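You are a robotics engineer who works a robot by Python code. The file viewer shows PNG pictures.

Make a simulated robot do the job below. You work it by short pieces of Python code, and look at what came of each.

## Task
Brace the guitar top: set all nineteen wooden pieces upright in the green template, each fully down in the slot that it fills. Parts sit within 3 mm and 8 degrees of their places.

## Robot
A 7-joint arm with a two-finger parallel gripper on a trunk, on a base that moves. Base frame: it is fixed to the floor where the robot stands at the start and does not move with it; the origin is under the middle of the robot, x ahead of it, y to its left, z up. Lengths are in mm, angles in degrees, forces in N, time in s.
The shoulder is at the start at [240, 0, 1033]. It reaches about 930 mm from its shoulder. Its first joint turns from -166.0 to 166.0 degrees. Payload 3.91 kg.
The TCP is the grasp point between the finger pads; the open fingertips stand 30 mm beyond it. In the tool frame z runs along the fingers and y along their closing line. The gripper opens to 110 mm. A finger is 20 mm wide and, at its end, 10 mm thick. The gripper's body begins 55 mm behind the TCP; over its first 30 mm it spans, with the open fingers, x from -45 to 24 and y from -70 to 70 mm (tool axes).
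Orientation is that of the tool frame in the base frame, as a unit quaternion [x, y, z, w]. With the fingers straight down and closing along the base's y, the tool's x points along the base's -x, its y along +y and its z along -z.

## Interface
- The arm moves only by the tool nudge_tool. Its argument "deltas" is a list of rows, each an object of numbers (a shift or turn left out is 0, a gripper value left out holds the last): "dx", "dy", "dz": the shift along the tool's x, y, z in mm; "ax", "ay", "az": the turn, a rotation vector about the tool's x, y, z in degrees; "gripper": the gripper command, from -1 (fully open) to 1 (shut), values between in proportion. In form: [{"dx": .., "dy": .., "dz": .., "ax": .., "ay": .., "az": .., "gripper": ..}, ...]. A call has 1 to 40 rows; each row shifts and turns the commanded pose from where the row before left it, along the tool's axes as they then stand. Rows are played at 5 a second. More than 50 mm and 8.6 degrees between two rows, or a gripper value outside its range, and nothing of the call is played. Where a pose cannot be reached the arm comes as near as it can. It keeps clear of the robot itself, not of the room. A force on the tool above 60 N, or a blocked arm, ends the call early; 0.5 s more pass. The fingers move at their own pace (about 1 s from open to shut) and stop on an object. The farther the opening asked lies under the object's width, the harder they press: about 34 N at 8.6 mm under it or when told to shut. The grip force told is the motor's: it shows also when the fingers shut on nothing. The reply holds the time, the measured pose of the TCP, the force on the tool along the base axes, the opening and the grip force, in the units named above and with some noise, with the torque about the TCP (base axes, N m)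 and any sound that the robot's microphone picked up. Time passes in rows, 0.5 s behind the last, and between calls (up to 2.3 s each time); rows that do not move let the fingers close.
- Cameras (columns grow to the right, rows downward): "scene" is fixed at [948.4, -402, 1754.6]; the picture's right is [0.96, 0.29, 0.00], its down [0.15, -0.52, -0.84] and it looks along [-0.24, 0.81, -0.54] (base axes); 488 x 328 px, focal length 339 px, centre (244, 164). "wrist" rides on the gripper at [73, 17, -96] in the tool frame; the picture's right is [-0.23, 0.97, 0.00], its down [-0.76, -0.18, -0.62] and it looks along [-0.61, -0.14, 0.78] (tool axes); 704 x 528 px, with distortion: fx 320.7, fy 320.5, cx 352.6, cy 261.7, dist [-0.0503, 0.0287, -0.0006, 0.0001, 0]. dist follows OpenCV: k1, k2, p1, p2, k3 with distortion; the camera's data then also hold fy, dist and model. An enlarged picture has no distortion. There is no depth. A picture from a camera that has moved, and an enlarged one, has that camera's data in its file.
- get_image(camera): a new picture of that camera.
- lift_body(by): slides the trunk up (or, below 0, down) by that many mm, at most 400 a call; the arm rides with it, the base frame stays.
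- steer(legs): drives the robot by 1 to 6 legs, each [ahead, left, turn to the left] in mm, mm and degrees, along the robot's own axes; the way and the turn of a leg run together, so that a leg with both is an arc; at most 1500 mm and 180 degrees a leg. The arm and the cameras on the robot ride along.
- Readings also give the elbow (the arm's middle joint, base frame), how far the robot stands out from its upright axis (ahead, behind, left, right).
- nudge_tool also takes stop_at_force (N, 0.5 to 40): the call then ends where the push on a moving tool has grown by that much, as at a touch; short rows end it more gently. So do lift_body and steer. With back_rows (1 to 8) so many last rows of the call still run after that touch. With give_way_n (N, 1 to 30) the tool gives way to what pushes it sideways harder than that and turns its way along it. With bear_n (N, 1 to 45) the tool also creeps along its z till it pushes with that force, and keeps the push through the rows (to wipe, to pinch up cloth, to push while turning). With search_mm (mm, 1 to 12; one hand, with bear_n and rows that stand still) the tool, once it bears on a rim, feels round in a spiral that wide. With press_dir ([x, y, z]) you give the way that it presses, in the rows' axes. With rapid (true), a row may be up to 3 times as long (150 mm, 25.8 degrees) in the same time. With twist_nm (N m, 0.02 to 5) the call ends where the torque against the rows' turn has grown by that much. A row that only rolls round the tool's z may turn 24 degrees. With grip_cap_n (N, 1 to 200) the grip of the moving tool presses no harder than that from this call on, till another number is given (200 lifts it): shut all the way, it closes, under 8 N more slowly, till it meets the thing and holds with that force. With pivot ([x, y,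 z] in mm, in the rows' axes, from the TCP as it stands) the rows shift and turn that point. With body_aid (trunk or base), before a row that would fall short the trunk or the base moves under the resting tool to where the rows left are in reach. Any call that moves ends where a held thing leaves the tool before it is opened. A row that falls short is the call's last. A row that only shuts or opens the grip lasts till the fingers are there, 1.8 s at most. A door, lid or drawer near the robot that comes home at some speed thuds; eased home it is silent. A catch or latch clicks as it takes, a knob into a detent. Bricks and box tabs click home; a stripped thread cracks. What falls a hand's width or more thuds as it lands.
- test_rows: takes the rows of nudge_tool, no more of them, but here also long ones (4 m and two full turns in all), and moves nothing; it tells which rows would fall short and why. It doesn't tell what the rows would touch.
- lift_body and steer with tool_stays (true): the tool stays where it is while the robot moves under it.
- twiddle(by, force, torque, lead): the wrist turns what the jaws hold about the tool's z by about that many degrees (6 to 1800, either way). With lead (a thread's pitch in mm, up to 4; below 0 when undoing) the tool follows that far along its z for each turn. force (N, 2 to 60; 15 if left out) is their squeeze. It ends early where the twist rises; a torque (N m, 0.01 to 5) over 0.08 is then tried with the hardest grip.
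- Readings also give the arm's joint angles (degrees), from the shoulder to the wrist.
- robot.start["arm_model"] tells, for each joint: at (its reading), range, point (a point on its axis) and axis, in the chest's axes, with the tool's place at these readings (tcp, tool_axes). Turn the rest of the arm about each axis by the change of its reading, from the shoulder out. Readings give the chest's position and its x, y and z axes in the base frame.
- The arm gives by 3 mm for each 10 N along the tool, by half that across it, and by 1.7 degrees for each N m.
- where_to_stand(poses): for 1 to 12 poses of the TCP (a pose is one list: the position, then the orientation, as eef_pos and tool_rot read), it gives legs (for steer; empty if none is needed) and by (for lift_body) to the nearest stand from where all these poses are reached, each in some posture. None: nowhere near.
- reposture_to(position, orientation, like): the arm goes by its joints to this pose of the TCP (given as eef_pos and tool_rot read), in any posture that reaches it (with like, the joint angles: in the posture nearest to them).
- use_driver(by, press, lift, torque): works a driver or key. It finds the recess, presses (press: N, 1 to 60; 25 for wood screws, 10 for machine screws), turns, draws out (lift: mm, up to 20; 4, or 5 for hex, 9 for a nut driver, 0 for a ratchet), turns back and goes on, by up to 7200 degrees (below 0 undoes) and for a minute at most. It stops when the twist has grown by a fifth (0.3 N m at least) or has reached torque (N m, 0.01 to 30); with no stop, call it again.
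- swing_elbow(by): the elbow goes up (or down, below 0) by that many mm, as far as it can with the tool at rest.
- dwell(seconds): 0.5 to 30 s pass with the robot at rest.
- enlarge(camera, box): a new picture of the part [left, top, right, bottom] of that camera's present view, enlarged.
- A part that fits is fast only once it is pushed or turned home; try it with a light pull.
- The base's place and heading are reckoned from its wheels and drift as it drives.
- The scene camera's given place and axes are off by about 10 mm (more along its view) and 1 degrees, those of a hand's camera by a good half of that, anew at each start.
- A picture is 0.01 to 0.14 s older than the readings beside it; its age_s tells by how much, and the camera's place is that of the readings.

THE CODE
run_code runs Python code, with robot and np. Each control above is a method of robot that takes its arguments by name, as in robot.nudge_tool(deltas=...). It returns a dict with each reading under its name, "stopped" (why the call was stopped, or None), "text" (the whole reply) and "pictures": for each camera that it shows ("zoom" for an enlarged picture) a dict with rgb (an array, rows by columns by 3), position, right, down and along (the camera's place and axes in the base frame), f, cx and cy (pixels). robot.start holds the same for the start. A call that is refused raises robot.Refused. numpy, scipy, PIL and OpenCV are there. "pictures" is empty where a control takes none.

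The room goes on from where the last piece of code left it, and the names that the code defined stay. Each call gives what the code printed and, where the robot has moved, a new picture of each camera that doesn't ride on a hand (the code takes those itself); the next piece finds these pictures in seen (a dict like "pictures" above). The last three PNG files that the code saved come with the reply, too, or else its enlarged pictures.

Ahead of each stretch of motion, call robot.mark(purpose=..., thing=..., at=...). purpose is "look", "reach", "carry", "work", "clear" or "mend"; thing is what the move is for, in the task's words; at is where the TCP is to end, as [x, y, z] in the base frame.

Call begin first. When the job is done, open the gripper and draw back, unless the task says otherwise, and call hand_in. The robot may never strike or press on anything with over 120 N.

Request:
begin()

```text
The code runs in /workdir/runs/start0.
t: 0.0
eef_pos: [335.8, 351.1, 1209.9]
tool_rot: [0.0, 1.0, 0.0, 0.0]
contact_force: [-0.2, 0.0, 1.0]
torque: [-0.03, -0.01, 0.01]
opening: 110.0
grasp_force: 0.1
joint angles: [-12.8, 121.9, -54.0, 97.6, -49.3, 115.2, -49.5]
elbow: [523.8, 93.9, 1239.0]
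trunk travel left (down, up): [-548.0, 134.0]
robot x, y, heading: [3.2, -3.8, -0.3]
stands out: [597.0, 340.0, 421.0, 340.0]
chest position: [139.6, 0.1, 1032.6]
chest axes: [[1.0, 0.0, 0.0], [0.0, 1.0, 0.0], [0.0, 0.0, 1.0]]
at 0 s; pictures: scene
```

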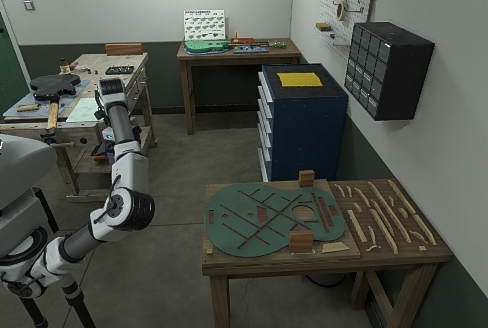

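```python
import numpy as np, cv2
from PIL import Image
print({k:(v if k not in('pictures',) else None) for k,v in robot.start.items()})
def save(p,name):
    Image.fromarray(p['rgb']).save(name)
r=robot.enlarge(camera='scene',box=[195,160,455,290]); z=r['pictures']['zoom']; print({k:v for k,v in z.items() if k!='rgb'}, z['rgb'].shape); save(z,'a.png')
r=robot.get_image(camera='wrist'); w=r['pictures']['wrist']; print({k:v for k,v in w.items() if k!='rgb'}); save(w,'w.png')
```

```text
{'stopped': None, 'text': 't: 0.0\neef_pos: [335.8, 351.1, 1209.9]\ntool_rot: [0.0, 1.0, 0.0, 0.0]\ncontact_force: [-0.2, 0.0, 1.0]\ntorque: [-0.03, -0.01, 0.01]\nopening: 110.0\ngrasp_force: 0.1\njoint angles: [-12.8, 121.9, -54.0, 97.6, -49.3, 115.2, -49.5]\nelbow: [523.8, 93.9, 1239.0]\ntrunk travel left (down, up): [-548.0, 134.0]\nrobot x, y, heading: [3.2, -3.8, -0.3]\nstands out: [597.0, 340.0, 421.0, 340.0]\nchest position: [139.6, 0.1, 1032.6]\nchest axes: [[1.0, 0.0, 0.0], [0.0, 1.0, 0.0], [0.0, 0.0, 1.0]]', 't': 0.0, 'eef_pos': [335.8, 351.1, 1209.9], 'tool_rot': [0.0, 1.0, 0.0, 0.0], 'contact_force': [-0.2, 0.0, 1.0], 'torque': [-0.03, -0.01, 0.01], 'opening': 110.0, 'grasp_force': 0.1, 'joint angles': [-12.8, 121.9, -54.0, 97.6, -49.3, 115.2, -49.5], 'elbow': [523.8, 93.9, 1239.0], 'trunk travel left (down, up)': [-548.0, 134.0], 'robot x, y, heading': [3.2, -3.8, -0.3], 'stands out': [597.0, 340.0, 421.0, 340.0], 'chest position': [139.6, 0.1, 1032.6], 'chest axes': [[1.0, 0.0, 0.0], [0.0, 1.0, 0.0], [0.0, 0.0, 1.0]], 'pictures': None, 'arm_model': {'at': [-12.84, 121.92, -53.98, 97.55, -49.32, 115.16, -49.54], 'range': [[-164.0, 164.0], [-66.0, 124.0], [-147.0, 147.0], [2.0, 147.0], [-164.0, 164.0], [-115.0, 115.0], [-172.0, 172.0]], 'point': [[100.0, 0.0, 100.0], [100.0, 0.0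, 0.0], [189.4, 20.4, 57.1], [380.9, 93.3, 207.9], [339.9, 182.5, 277.8], [196.1, 351.1, 381.9], [196.1, 351.1, 311.9]], 'axis': [[0.0, 0.0, -1.0], [0.2223, -0.975, 0.0], [0.8276, 0.1887, 0.5287], [-0.2862, -0.6684, 0.6865], [-0.5875, 0.6884, 0.4254], [-0.7606, -0.6493, 0.0003], [-0.0004, 0.0, -1.0]], 'slides': [False, False, False, False, False, False, False], 'tcp': [196.0, 351.1, 176.9], 'tool_axes': [[-1.0, -0.0004, 0.0004], [-0.0004, 1.0, 0.0], [-0.0004, 0.0, -1.0]]}}
{'position': array([ 948.4, -402. , 1754.6]), 'right': array([0.9582, 0.286 , 0.    ]), 'down': array([ 0.1548, -0.5187, -0.8408]), 'along': array([-0.2405,  0.8057, -0.5413]), 'f': 636.0, 'cx': 92.0, 'cy': 49.5, 'age_s': 0.091} (328, 488, 3)
{'position': array([ 263.7,  367.7, 1304.7]), 'right': array([0.2274, 0.9738, 0.0014]), 'down': array([ 0.7612, -0.1787,  0.6234]), 'along': array([ 0.6073, -0.1407, -0.7819]), 'f': 320.7, 'cx': 352.6, 'cy': 261.7, 'fy': 320.5, 'dist': array([-0.0503,  0.0287, -0.0006,  0.0001,  0.    ]), 'model': 'radial', 'age_s': 0.026}
at 0 s; pictures: a.png, w.png
```

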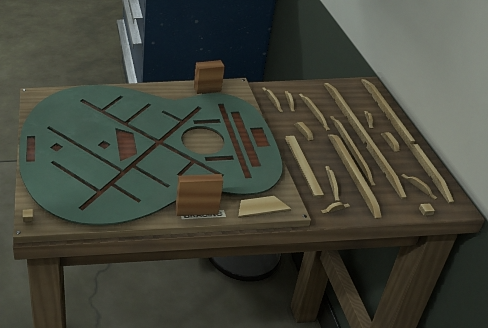

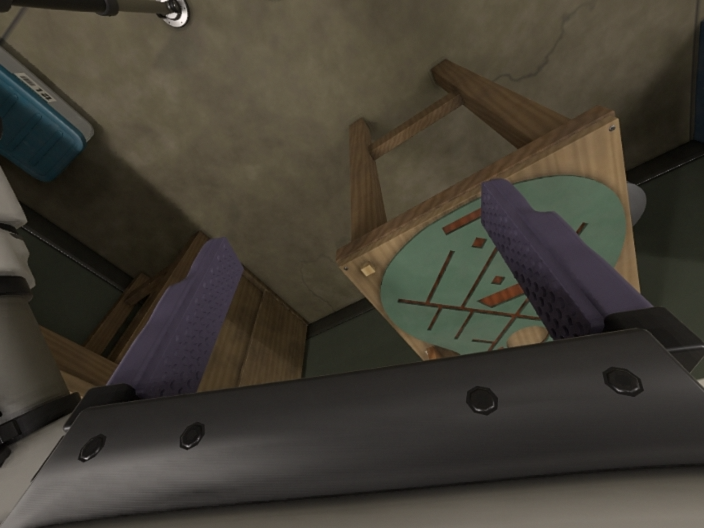

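```python
def zoom(box,name=None,cam='scene',up=2):
    r=robot.enlarge(camera=cam,box=box); z=r['pictures']['zoom']
    if name:
        im=Image.fromarray(z['rgb']); im=im.resize((im.width*up,im.height*up),Image.LANCZOS); im.save(name)
    return z
Z={}
Z['tl']=zoom([198,172,288,262],'a.png',up=3)
Z['tr']=zoom([265,165,355,260],'b.png',up=3)
Z['p']=zoom([325,170,445,260],'c.png',up=3)
for k in Z: print({a:b for a,b in Z[k].items() if a!='rgb'},Z[k]['rgb'].shape)
```

```text
{'position': array([ 948.4, -402. , 1754.6]), 'right': array([0.9582, 0.286 , 0.    ]), 'down': array([ 0.1548, -0.5187, -0.8408]), 'along': array([-0.2405,  0.8057, -0.5413]), 'f': 1235.0, 'cx': 247.6, 'cy': -29.2, 'age_s': 0.091} (328, 488, 3)
{'position': array([ 948.4, -402. , 1754.6]), 'right': array([0.9582, 0.286 , 0.    ]), 'down': array([ 0.1548, -0.5187, -0.8408]), 'along': array([-0.2405,  0.8057, -0.5413]), 'f': 1170.0, 'cx': 16.1, 'cy': -3.5, 'age_s': 0.091} (328, 488, 3)
{'position': array([ 948.4, -402. , 1754.6]), 'right': array([0.9582, 0.286 , 0.    ]), 'down': array([ 0.1548, -0.5187, -0.8408]), 'along': array([-0.2405,  0.8057, -0.5413]), 'f': 1235.0, 'cx': -269.9, 'cy': -21.9, 'age_s': 0.091} (328, 488, 3)
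at 0 s; pictures: a.png, b.png, c.png
```

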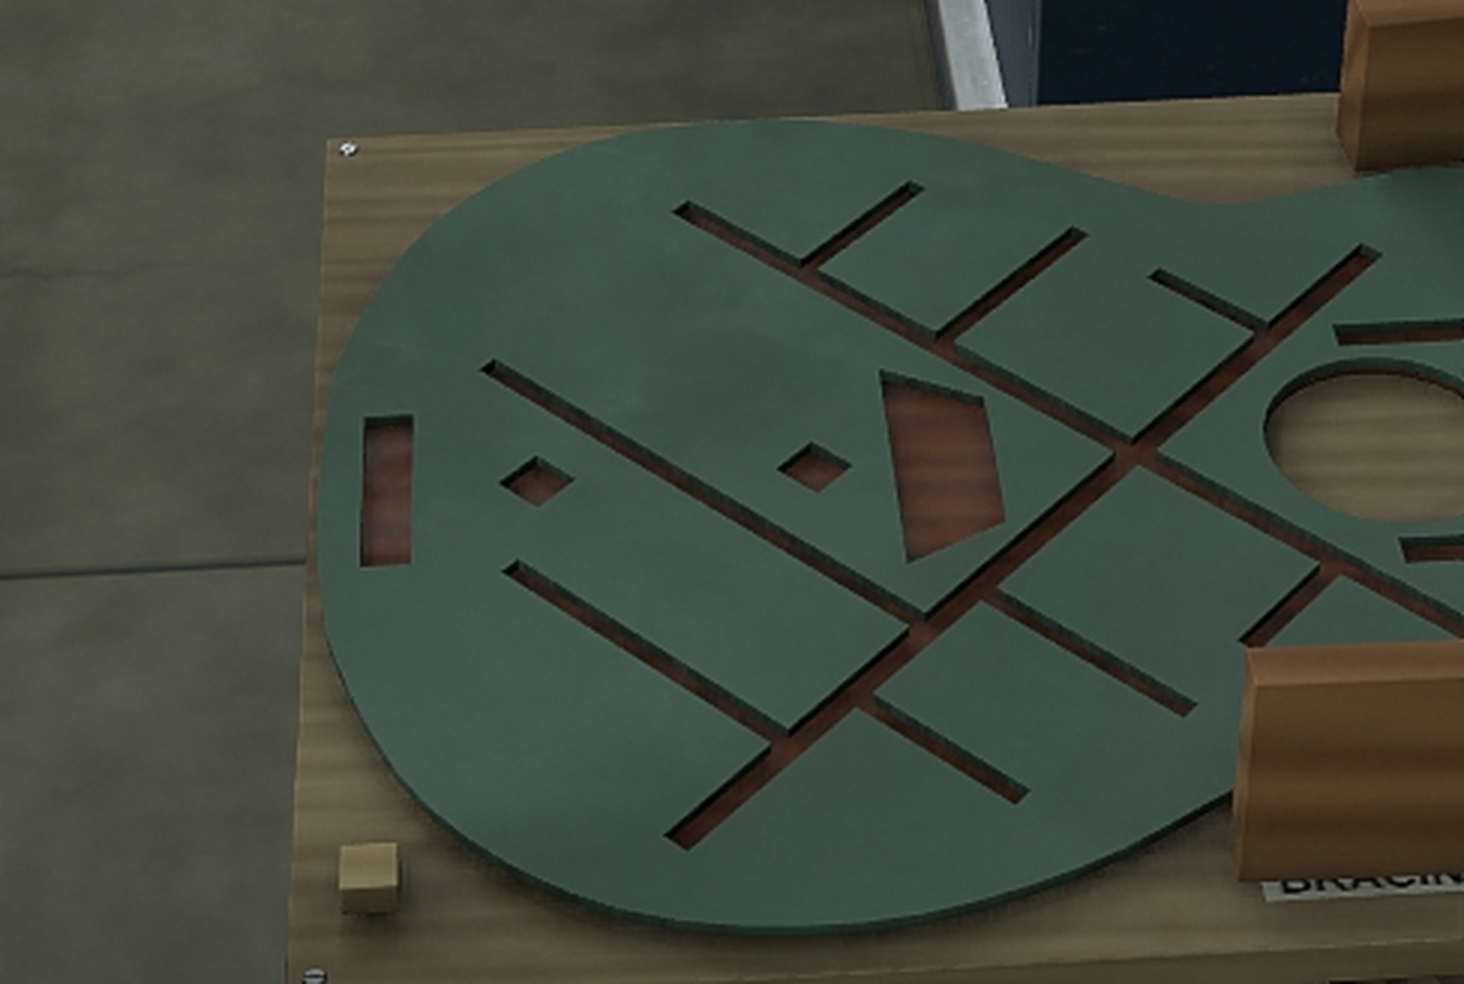

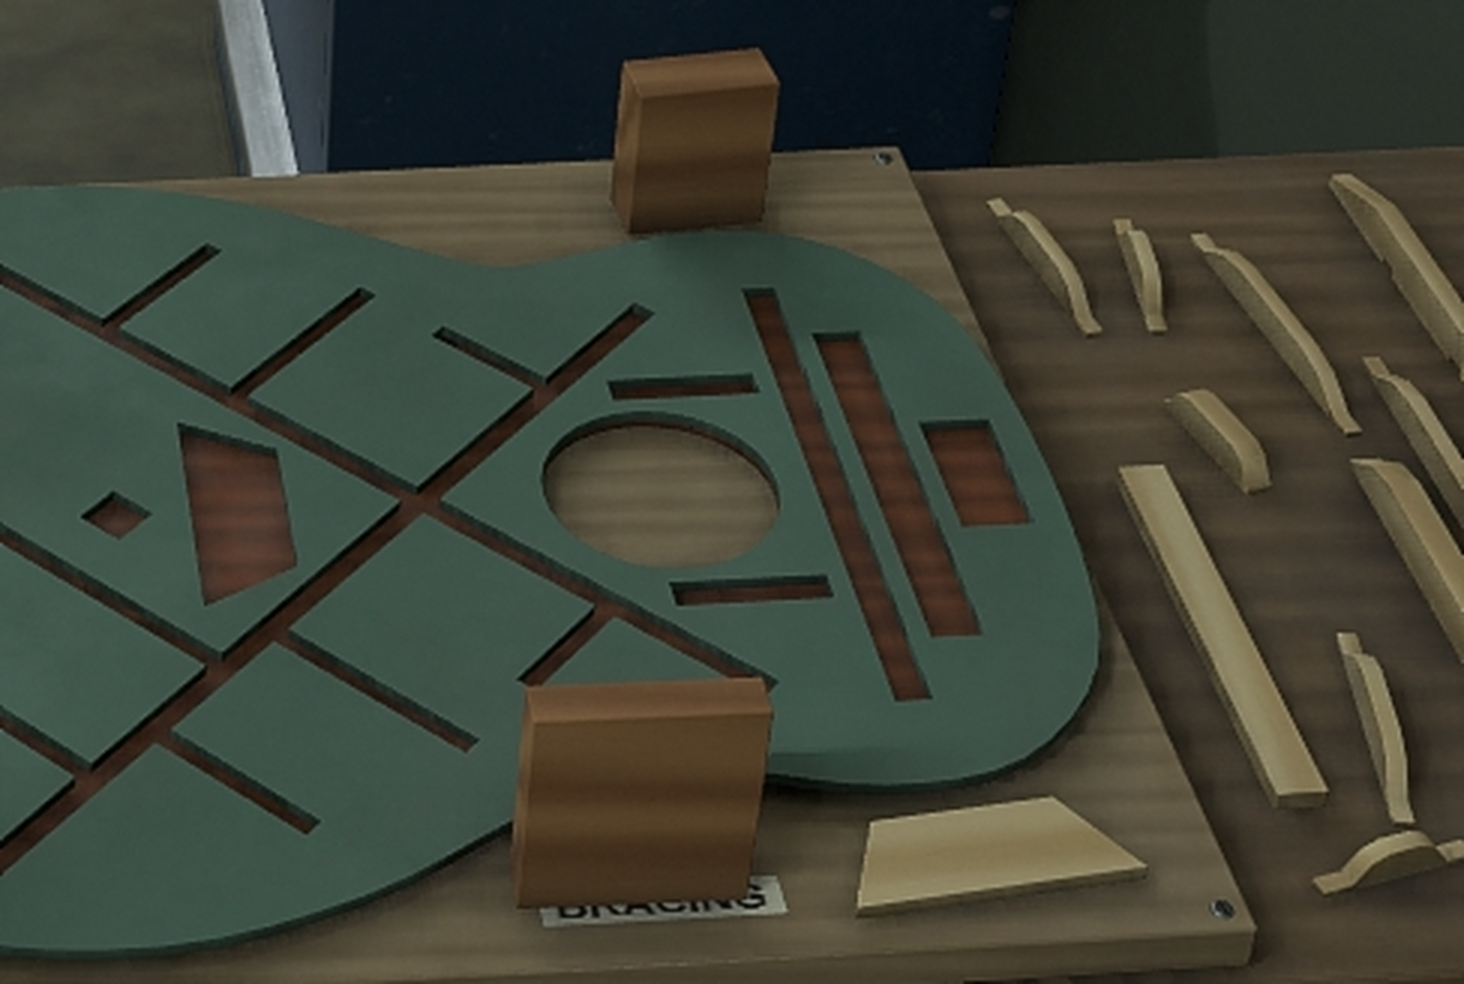

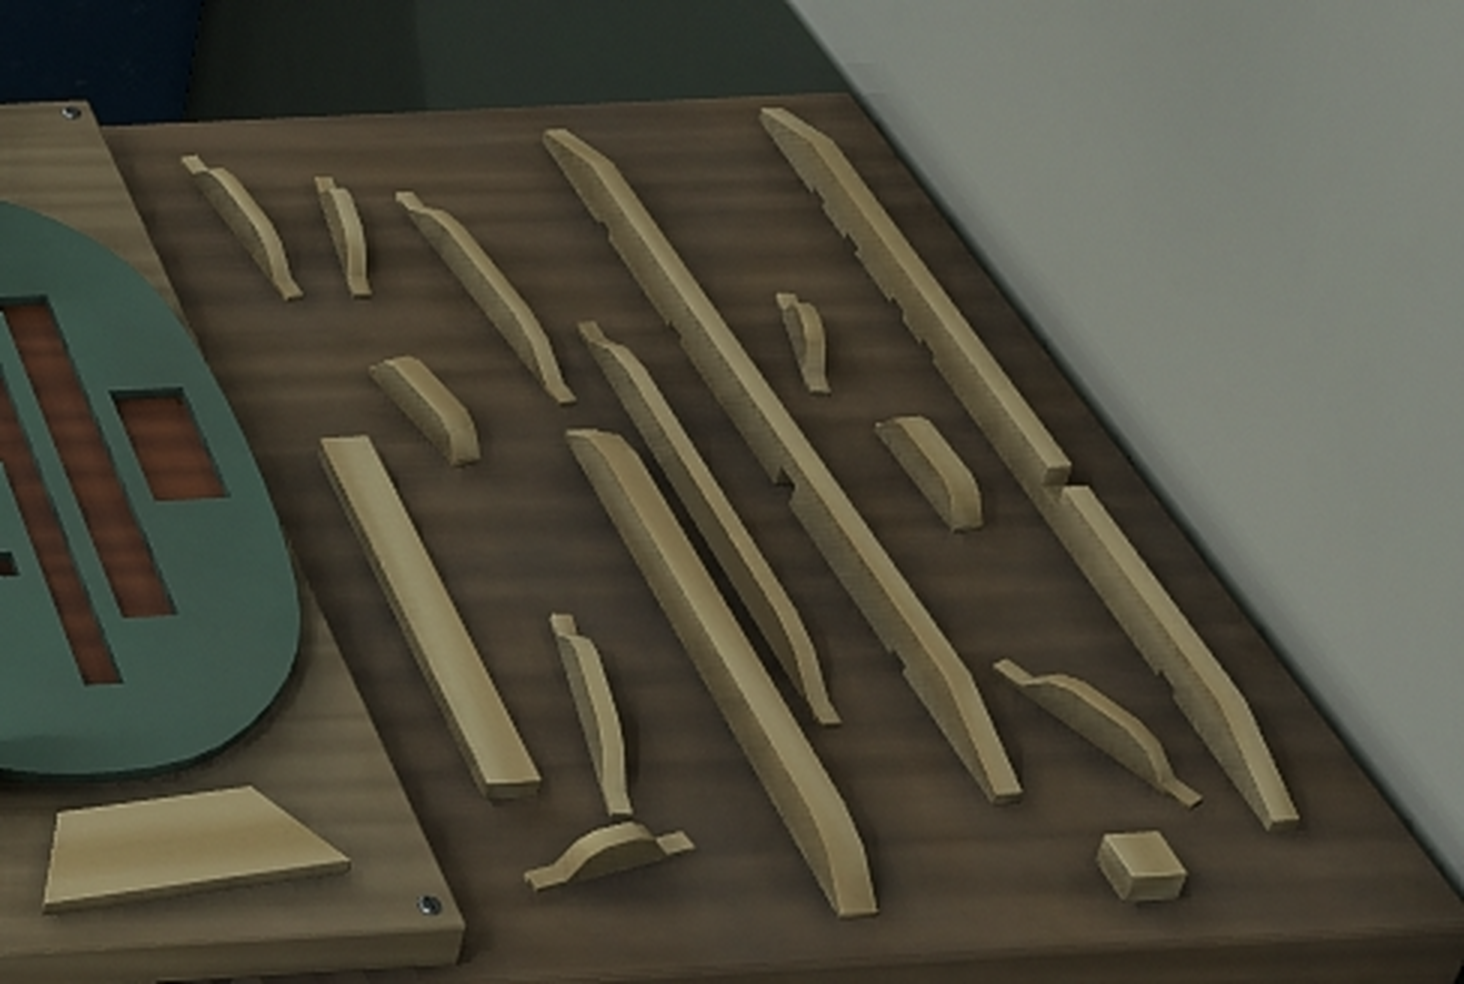

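```python
def mosaic(cam,box,S=6):
    # returns an undistorted picture at S times the camera's focal length
    base=robot.get_image(camera=cam)['pictures'][cam]
    H,W=base['rgb'].shape[:2]
    tw,th=W/S,H/S
    x0,y0,x1,y1=box
    f=base['f']*S; cx=(base['cx']-x0)*S; cy=(base['cy']-y0)*S
    OW,OH=int((x1-x0)*S),int((y1-y0)*S)
    acc=np.zeros((OH,OW,3),np.float32); wt=np.zeros((OH,OW),np.float32)
    nx=int(np.ceil((x1-x0-tw)/(tw*0.85)))+1; ny=int(np.ceil((y1-y0-th)/(th*0.85)))+1
    tiles=[]
    for yy in np.linspace(y0,y1-th,max(ny,1)):
        for xx in np.linspace(x0,x1-tw,max(nx,1)):
            z=robot.enlarge(camera=cam,box=[float(xx),float(yy),float(xx+tw),float(yy+th)])['pictures']['zoom']
            tiles.append(z)
    return base,tiles
import time
t0=time.time()
b,tiles=mosaic('scene',[195,165,450,265])
print(time.time()-t0,len(tiles))
for z in tiles: print({a:b for a,b in z.items() if a!='rgb'})
zw=zoom([320,90,660,345],'a.png',cam='wrist',up=2)
print({a:b for a,b in zw.items() if a!='rgb'})
```

```text
2.002689838409424 8
{'position': array([ 948.4, -402. , 1754.6]), 'right': array([0.9582, 0.286 , 0.    ]), 'down': array([ 0.1548, -0.5187, -0.8408]), 'along': array([-0.2405,  0.8057, -0.5413]), 'f': 2032.0, 'cx': 294.1, 'cy': -6.0, 'age_s': 0.091}
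{'position': array([ 948.4, -402. , 1754.6]), 'right': array([0.9582, 0.286 , 0.    ]), 'down': array([ 0.1548, -0.5187, -0.8408]), 'along': array([-0.2405,  0.8057, -0.5413]), 'f': 2032.0, 'cx': -53.1, 'cy': -6.0, 'age_s': 0.091}
{'position': array([ 948.4, -402. , 1754.6]), 'right': array([0.9582, 0.286 , 0.    ]), 'down': array([ 0.1548, -0.5187, -0.8408]), 'along': array([-0.2405,  0.8057, -0.5413]), 'f': 2032.0, 'cx': -400.3, 'cy': -6.0, 'age_s': 0.091}
{'position': array([ 948.4, -402. , 1754.6]), 'right': array([0.9582, 0.286 , 0.    ]), 'down': array([ 0.1548, -0.5187, -0.8408]), 'along': array([-0.2405,  0.8057, -0.5413]), 'f': 2032.0, 'cx': -747.5, 'cy': -6.0, 'age_s': 0.091}
{'position': array([ 948.4, -402. , 1754.6]), 'right': array([0.9582, 0.286 , 0.    ]), 'down': array([ 0.1548, -0.5187, -0.8408]), 'along': array([-0.2405,  0.8057, -0.5413]), 'f': 2032.0, 'cx': 294.1, 'cy': -277.6, 'age_s': 0.091}
{'position': array([ 948.4, -402. , 1754.6]), 'right': array([0.9582, 0.286 , 0.    ]), 'down': array([ 0.1548, -0.5187, -0.8408]), 'along': array([-0.2405,  0.8057, -0.5413]), 'f': 2032.0, 'cx': -53.1, 'cy': -277.6, 'age_s': 0.091}
{'position': array([ 948.4, -402. , 1754.6]), 'right': array([0.9582, 0.286 , 0.    ]), 'down': array([ 0.1548, -0.5187, -0.8408]), 'along': array([-0.2405,  0.8057, -0.5413]), 'f': 2032.0, 'cx': -400.3, 'cy': -277.6, 'age_s': 0.091}
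{'position': array([ 948.4, -402. , 1754.6]), 'right': array([0.9582, 0.286 , 0.    ]), 'down': array([ 0.1548, -0.5187, -0.8408]), 'along': array([-0.2405,  0.8057, -0.5413]), 'f': 2032.0, 'cx': -747.5, 'cy': -277.6, 'age_s': 0.091}
{'position': array([ 263.7,  367.7, 1304.7]), 'right': array([0.2274, 0.9738, 0.0014]), 'down': array([ 0.7612, -0.1787,  0.6234]), 'along': array([ 0.6073, -0.1407, -0.7819]), 'f': 647.2, 'cx': 68.3, 'cy': 352.4, 'age_s': 0.026}
at 0 s; pictures: a.png
```

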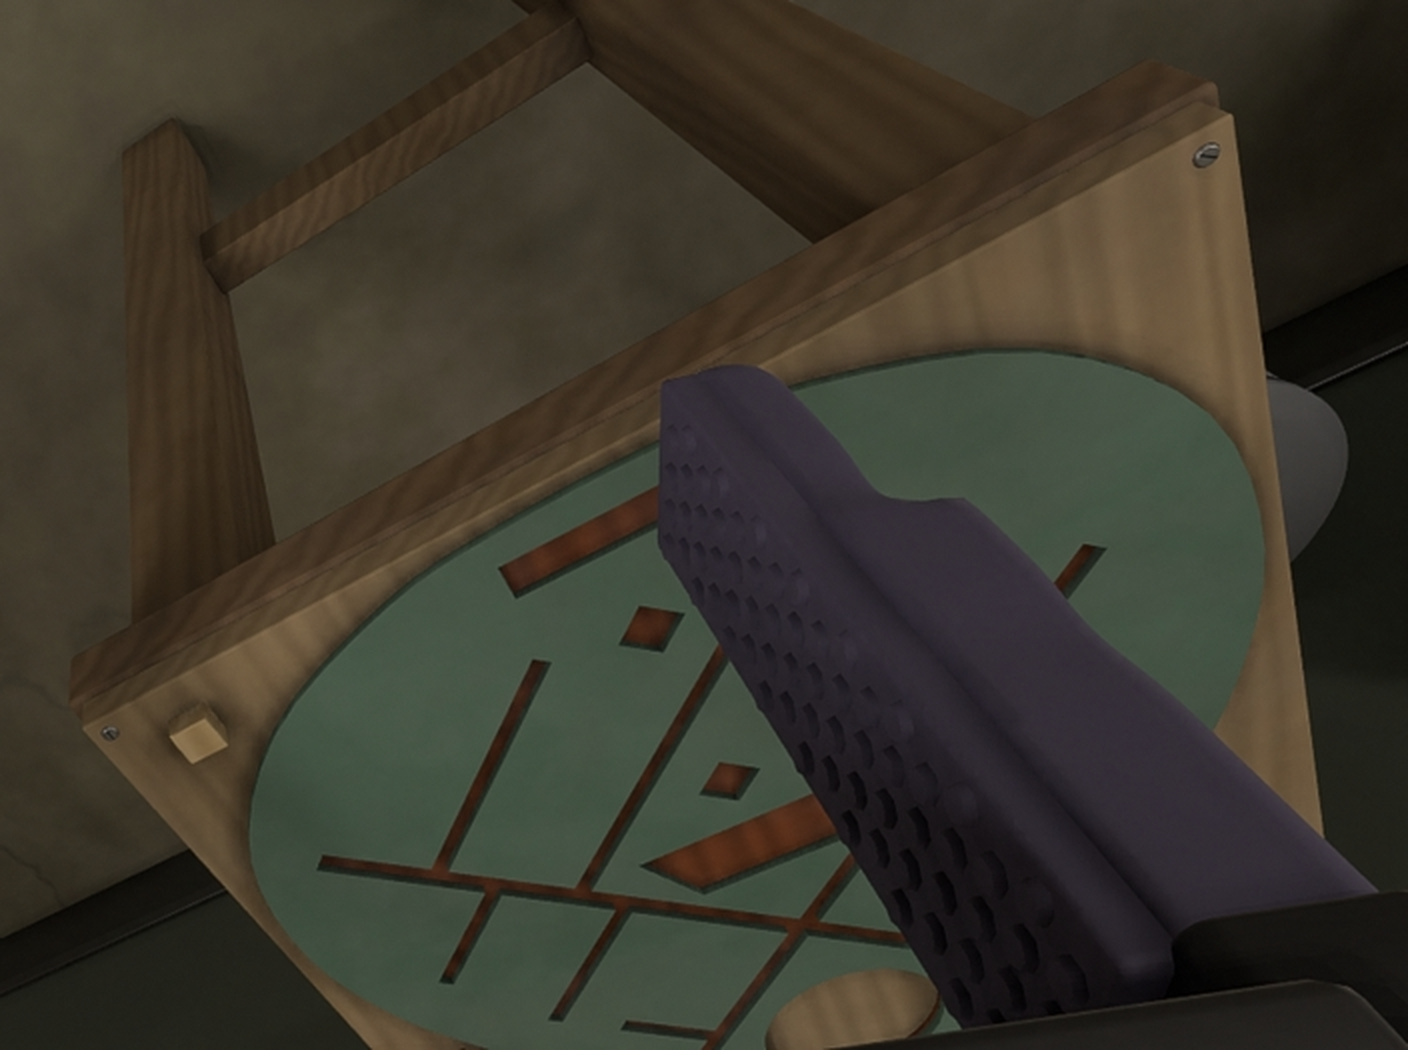

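```python
def ray(p,u,v,up=1):
    u=(u+0.5)/up-0.5; v=(v+0.5)/up-0.5
    d=p['along']+p['right']*(u-p['cx'])/p['f']+p['down']*(v-p['cy'])/p['f']
    return np.array(p['position'],float),d/np.linalg.norm(d)
def tri(rays):
    A=np.zeros((3,3));b=np.zeros(3)
    for o,d in rays:
        M=np.eye(3)-np.outer(d,d);A+=M;b+=M@o
    X=np.linalg.solve(A,b)
    return X,[np.linalg.norm(np.cross(X-o,d)) for o,d in rays]
def onz(p,u,v,z,up=1):
    o,d=ray(p,u,v,up); return o+d*(z-o[2])/d[2]
for a,b_ in [((110,734),(315,975)),((1207,155),(348,149)),((652,629),(537,481)),((729,781),(814,467)),((317,870),(688,851)),((1105,548),(689,201))]:
    print(tri([ray(zw,*a,up=2),ray(Z['tl'],*b_,up=3)]))
```

```text
(array([605.2364106 , 282.50230593, 888.35396333]), [np.float64(6.587800020568295), np.float64(6.5878000205681175)])
(array([459.56671818, 675.93126451, 881.58156632]), [np.float64(7.7450463062908295), np.float64(7.7450463062909325)])
(array([599.09680101, 503.43131602, 892.0065121 ]), [np.float64(6.812913301710573), np.float64(6.812913301710874)])
(array([689.53288626, 537.17737624, 892.02661811]), [np.float64(6.984701353943941), np.float64(6.98470135394406)])
(array([700.00848153, 355.56024539, 894.14791307]), [np.float64(6.166108553710922), np.float64(6.166108553710955)])
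(array([602.20990269, 671.81482334, 889.52945675]), [np.float64(7.7181856046551705), np.float64(7.718185604655124)])
at 0 s; pictures: none, as the robot has not moved
```

```python
def proj(p,X):
    X=np.asarray(X,float); d=X-p['position']
    zc=d@p['along']; x=(d@p['right'])/zc; y=(d@p['down'])/zc
    if 'dist' in p and p.get('dist') is not None:
        k1,k2,p1,p2,k3=p['dist']; r2=x*x+y*y; rad=1+k1*r2+k2*r2*r2+k3*r2**3
        x,y=x*rad+2*p1*x*y+p2*(r2+2*x*x), y*rad+p1*(r2+2*y*y)+2*p2*x*y
    return np.stack([p['cx']+p['f']*x,p['cy']+p.get('fy',p['f'])*y],-1),zc
def ortho(pics,org,ex,ey,W,H,res):
    # org: 3D point at the picture's top left; ex: right, ey: down (3D unit), res mm/px
    uu,vv=np.meshgrid(np.arange(int(W/res)),np.arange(int(H/res)))
    X=np.asarray(org,float)+uu[...,None]*res*np.asarray(ex,float)+vv[...,None]*res*np.asarray(ey,float)
    acc=np.zeros(uu.shape+(3,),np.float32); wt=np.zeros(uu.shape,np.float32)
    for p in pics:
        uv,zc=proj(p,X); h,w=p['rgb'].shape[:2]
        m=np.minimum(np.minimum(uv[...,0],w-1-uv[...,0]),np.minimum(uv[...,1],h-1-uv[...,1]))
        m=np.clip(m,0,30)*(zc>0)
        if m.max()<=0: continue
        im=cv2.remap(p['rgb'],uv[...,0].astype(np.float32),uv[...,1].astype(np.float32),cv2.INTER_CUBIC)
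        acc+=im*m[...,None].astype(np.float32); wt+=m.astype(np.float32)
    return np.clip(acc/np.maximum(wt,1e-6)[...,None],0,255).astype(np.uint8)
scene_tiles=tiles
im=ortho(tiles,[400,1100,890],[1,0,0],[0,-1,0],1200,900,0.8)
im=np.ascontiguousarray(im)
for x in range(400,1601,100):
    cv2.line(im,(int((x-400)/.8),0),(int((x-400)/.8),im.shape[0]),(255,255,0),1); cv2.putText(im,str(x),(int((x-400)/.8)+2,14),0,0.5,(255,255,255),1)
for y in range(200,1101,100):
    cv2.line(im,(0,int((1100-y)/.8)),(im.shape[1],int((1100-y)/.8)),(255,255,0),1); cv2.putText(im,str(y),(2,int((1100-y)/.8)-2),0,0.5,(255,255,255),1)
Image.fromarray(im).save('a.png')
im=Image.fromarray(b['rgb']).resize((1464,984),Image.LANCZOS); im.save('b.png')
```

```text
at 0 s; pictures: a.png, b.png
```

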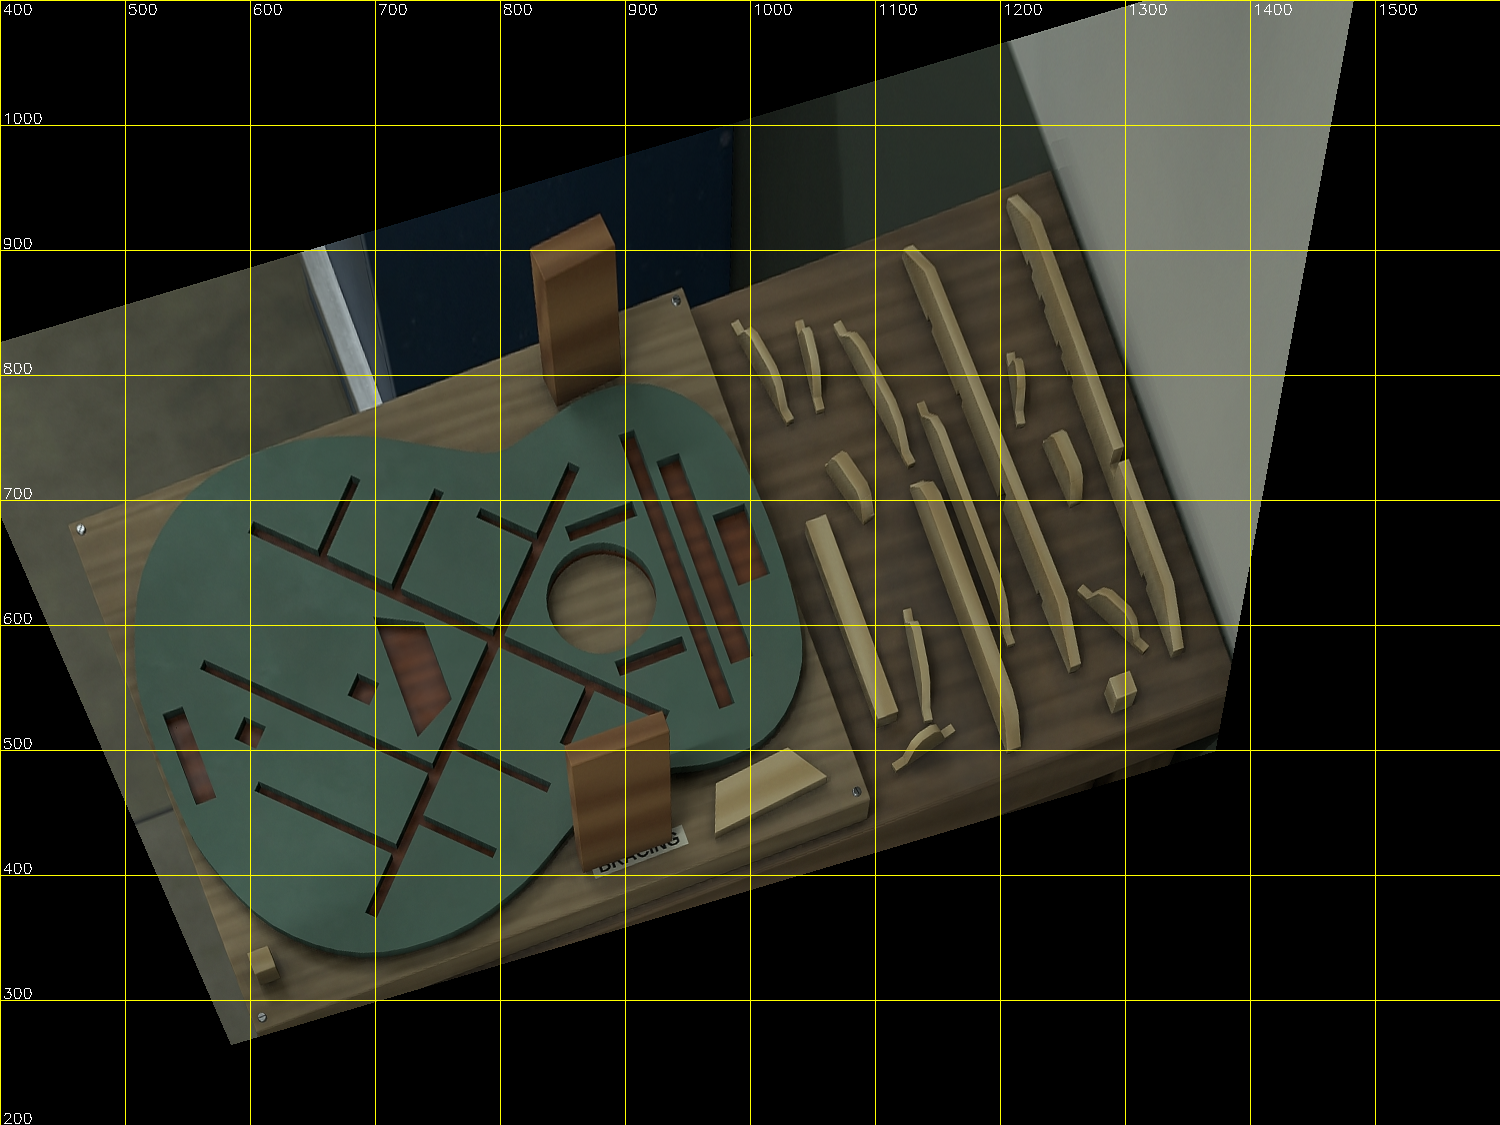

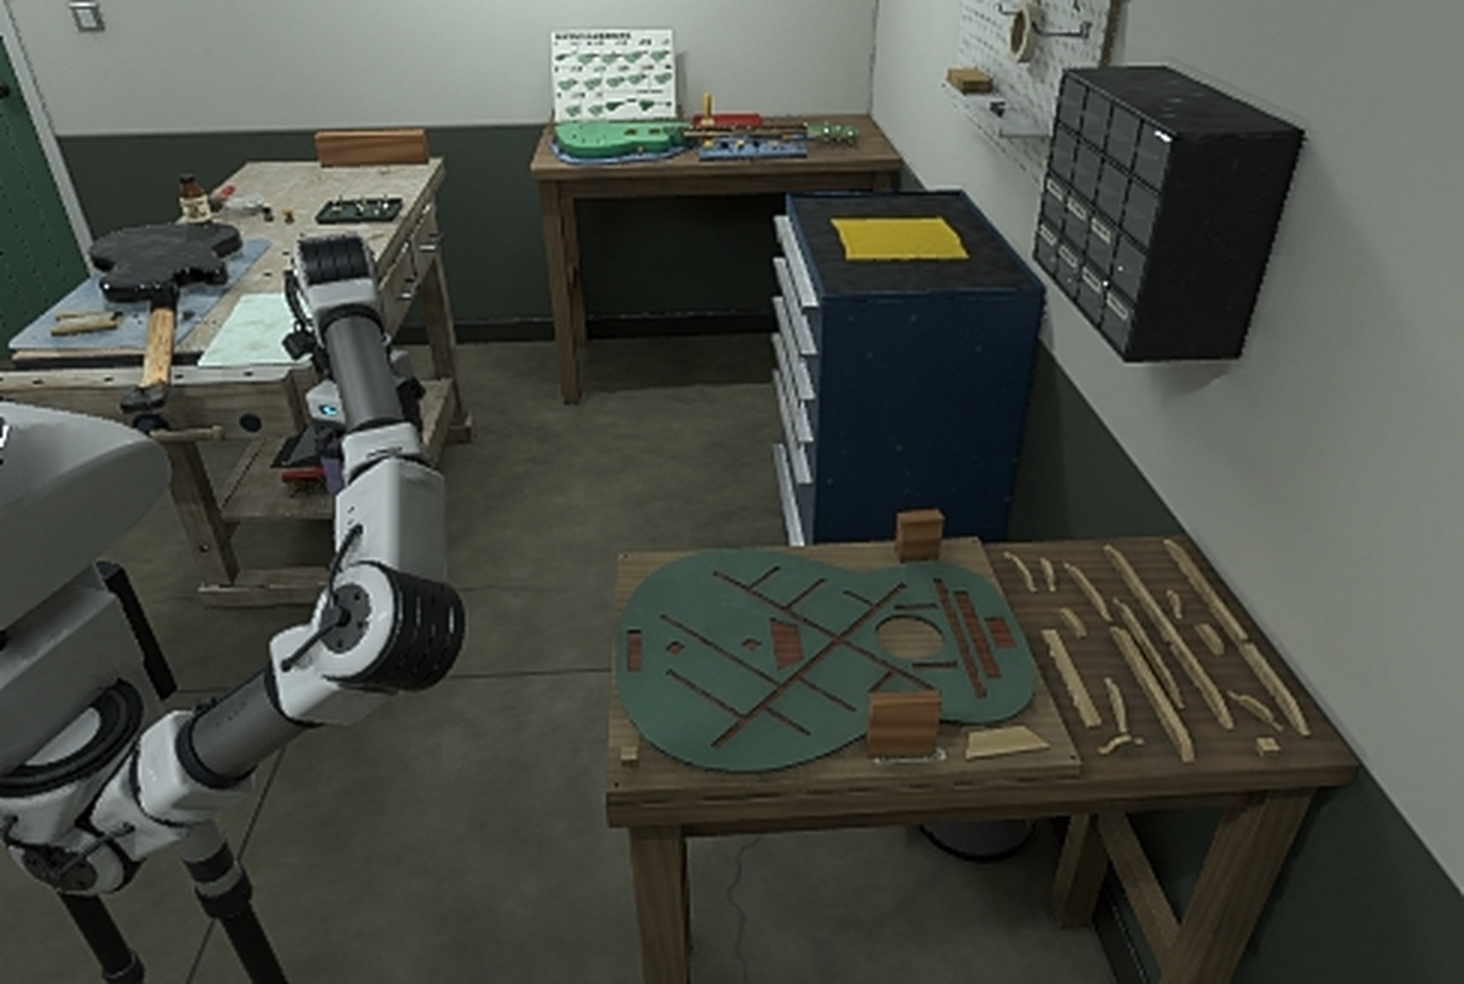

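```python
zw2=zoom([0,130,420,445],'a.png',cam='wrist',up=2)
w0=robot.get_image(camera='wrist')['pictures']['wrist']
im=ortho([w0],[-400,1200,0],[1,0,0],[0,-1,0],2400,2600,2.5)
im=np.ascontiguousarray(np.clip(im*1.8,0,255).astype(np.uint8))
for x in range(-400,2001,200):
    cv2.line(im,(int((x+400)/2.5),0),(int((x+400)/2.5),im.shape[0]),(255,255,0),1); cv2.putText(im,str(x),(int((x+400)/2.5)+2,14),0,0.5,(255,255,255),1)
for y in range(-1400,1201,200):
    cv2.line(im,(0,int((1200-y)/2.5)),(im.shape[1],int((1200-y)/2.5)),(255,255,0),1); cv2.putText(im,str(y),(2,int((1200-y)/2.5)-2),0,0.5,(255,255,255),1)
Image.fromarray(im).save('b.png')
# wall plane
P1=onz(b,1183,538,868,3);P2=onz(b,1356,762,868,3);print(P1,P2)
n=np.cross(P2-P1,[0,0,1]);n/=np.linalg.norm(n);print(n)
def onplane(p,u,v,P,n,up=1):
    o,d=ray(p,u,v,up); return o+d*((P-o)@n)/(d@n)
for uv in [(1243,357),(1305,130)]: print(onplane(b,*uv,P1,n,3))
```

```text
[1240.28711939  991.58668442  868.        ] [1398.35193559  577.41202735  868.        ]
[-0.93427445 -0.3565547   0.        ]
[1245.63279434  977.57949963 1173.76928367]
[1241.90188556  987.355539   1463.77036615]
at 0 s; pictures: a.png, b.png
```

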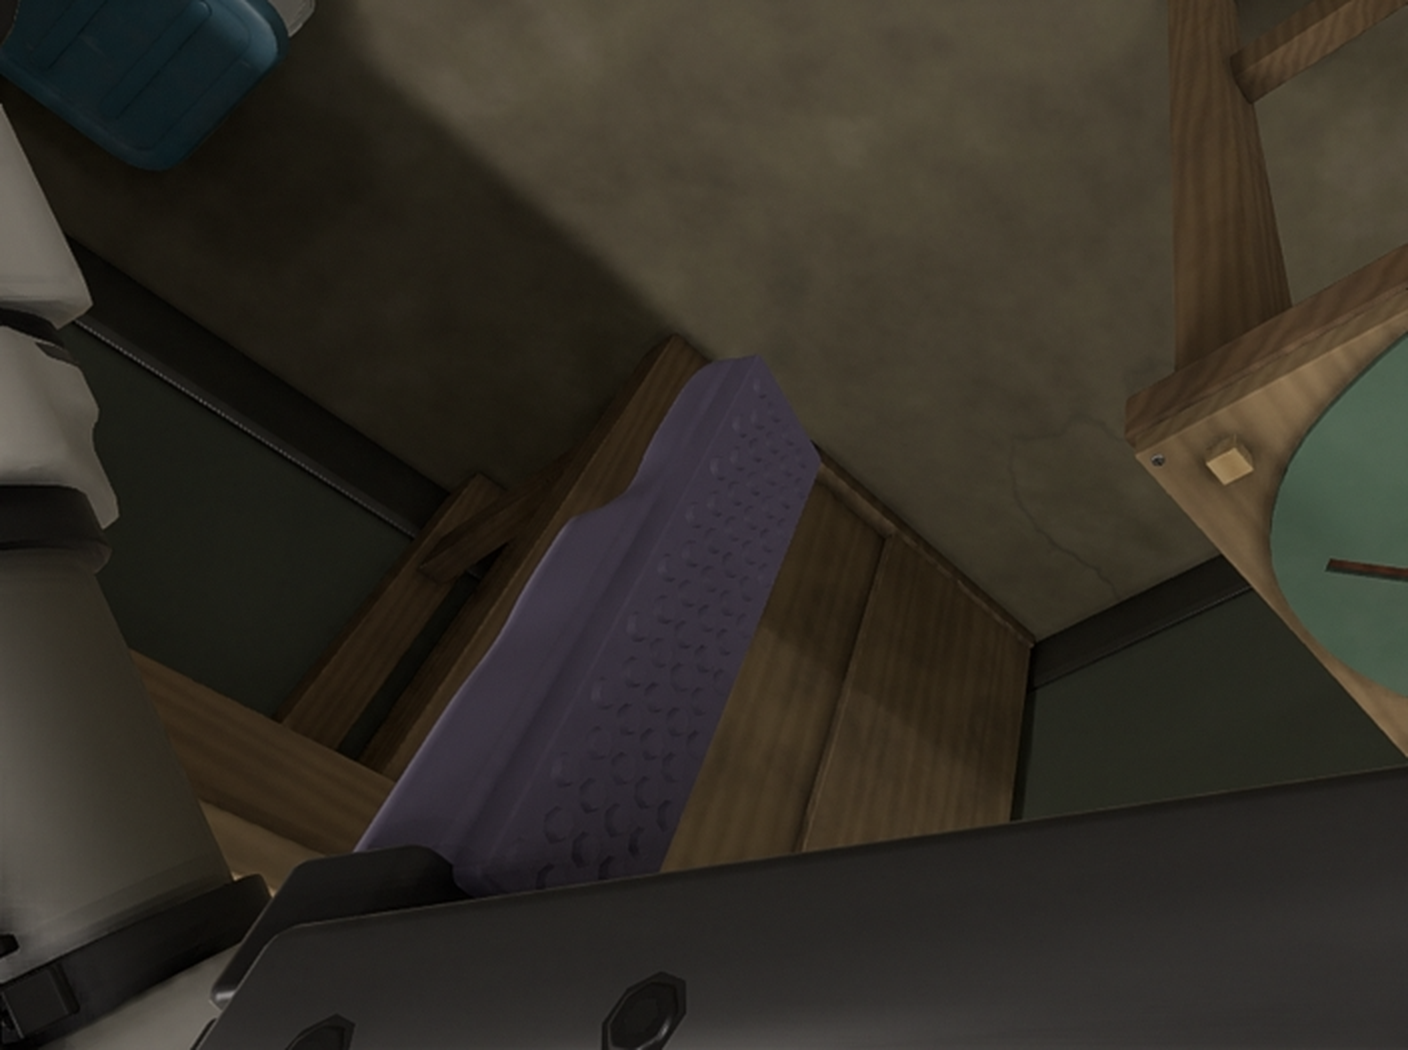

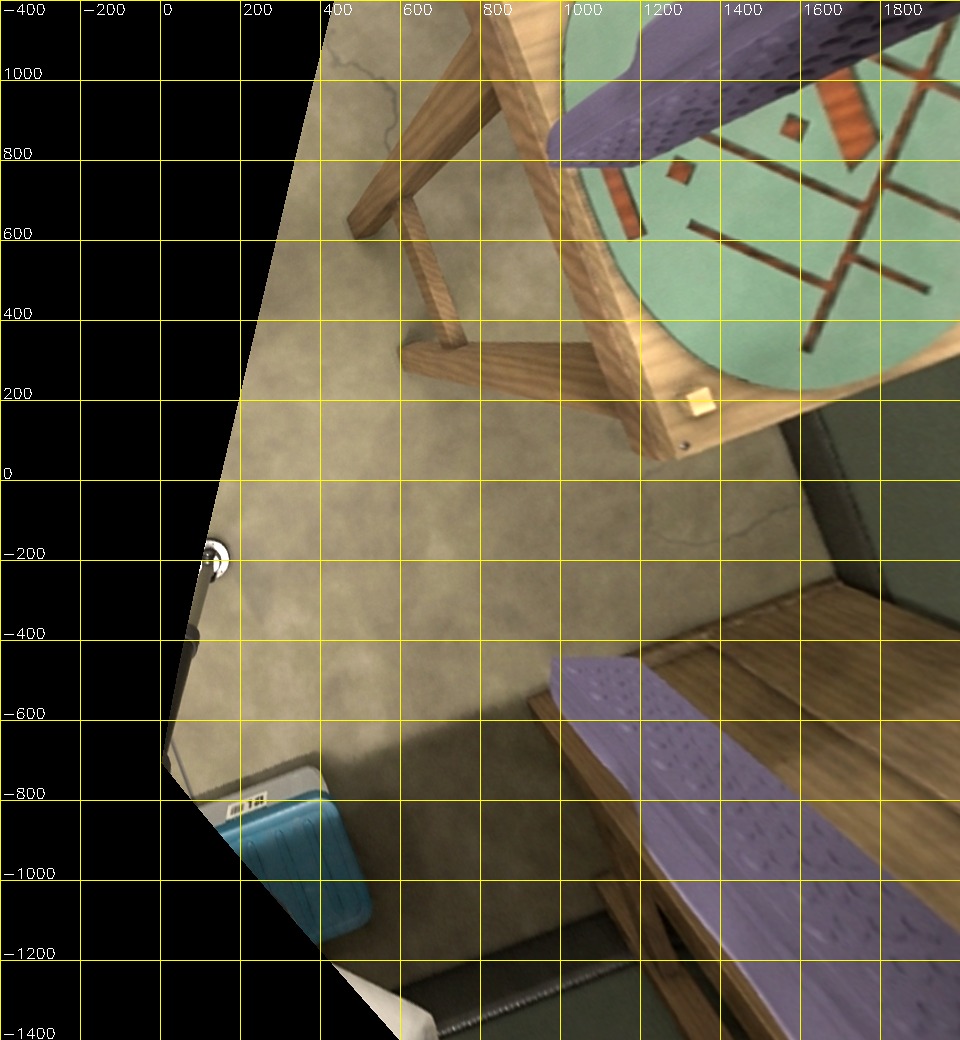

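```python
_=zoom([0,70,200,328],'a.png',up=3)
_=zoom([175,5,235,45],'b.png',up=2)
_=zoom([230,40,440,190],'c.png',up=2)
from scipy.spatial.transform import Rotation as Rot
AM=robot.start['arm_model']
q0=np.array(AM['at']); PT=np.array(AM['point']); AX=np.array(AM['axis']); AX/=np.linalg.norm(AX,axis=1)[:,None]
RNG=np.array(AM['range']); T0=np.array(AM['tcp']); R0=np.array(AM['tool_axes']).T
def rod(a,t):
    K=np.array([[0,-a[2],a[1]],[a[2],0,-a[0]],[-a[1],a[0],0]]); return np.eye(3)+np.sin(t)*K+(1-np.cos(t))*K@K
def fk(q):
    R=np.eye(3);t=np.zeros(3);pts=[];axs=[]
    for i in range(7):
        pts.append(R@PT[i]+t);axs.append(R@AX[i])
        Ri=rod(AX[i],np.radians(q[i]-q0[i])); ti=PT[i]-Ri@PT[i]
        t=R@ti+t;R=R@Ri
    return R@T0+t,R@R0,np.array(pts),np.array(axs)
p,R,pts,axs=fk(np.zeros(7));print(p.round(1),R.round(2),pts.round(1),axs.round(2),sep='\n')
for uv in [(110,734)]: pass
for uv in [(0,0),(100,0),(185,12),(130,0)]: print(uv,onz(w0,*uv,0))
```

```text
[  99.9   -0.  -925. ]
[[-1.  0. -0.]
 [ 0.  1. -0.]
 [ 0. -0. -1.]]
[[ 1.000e+02  0.000e+00  1.000e+02]
 [ 1.000e+02  0.000e+00  0.000e+00]
 [ 1.000e+02  0.000e+00 -1.080e+02]
 [ 1.352e+02  0.000e+00 -3.600e+02]
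 [ 9.990e+01 -1.000e-01 -4.752e+02]
 [ 9.990e+01 -0.000e+00 -7.200e+02]
 [ 1.000e+02 -0.000e+00 -7.900e+02]]
[[ 0.  0. -1.]
 [ 0. -1.  0.]
 [-0.  0. -1.]
 [ 0. -1.  0.]
 [-0. -0. -1.]
 [ 0. -1.  0.]
 [-0. -0. -1.]]
(0, 0) [  -2.74231589 -708.18810694    0.        ]
(100, 0) [  68.78786967 -401.85082453    0.        ]
(185, 12) [ 156.46682238 -157.54495619    0.        ]
(130, 0) [  90.25635423 -309.90925936    0.        ]
at 0 s; pictures: a.png, b.png, c.png
```

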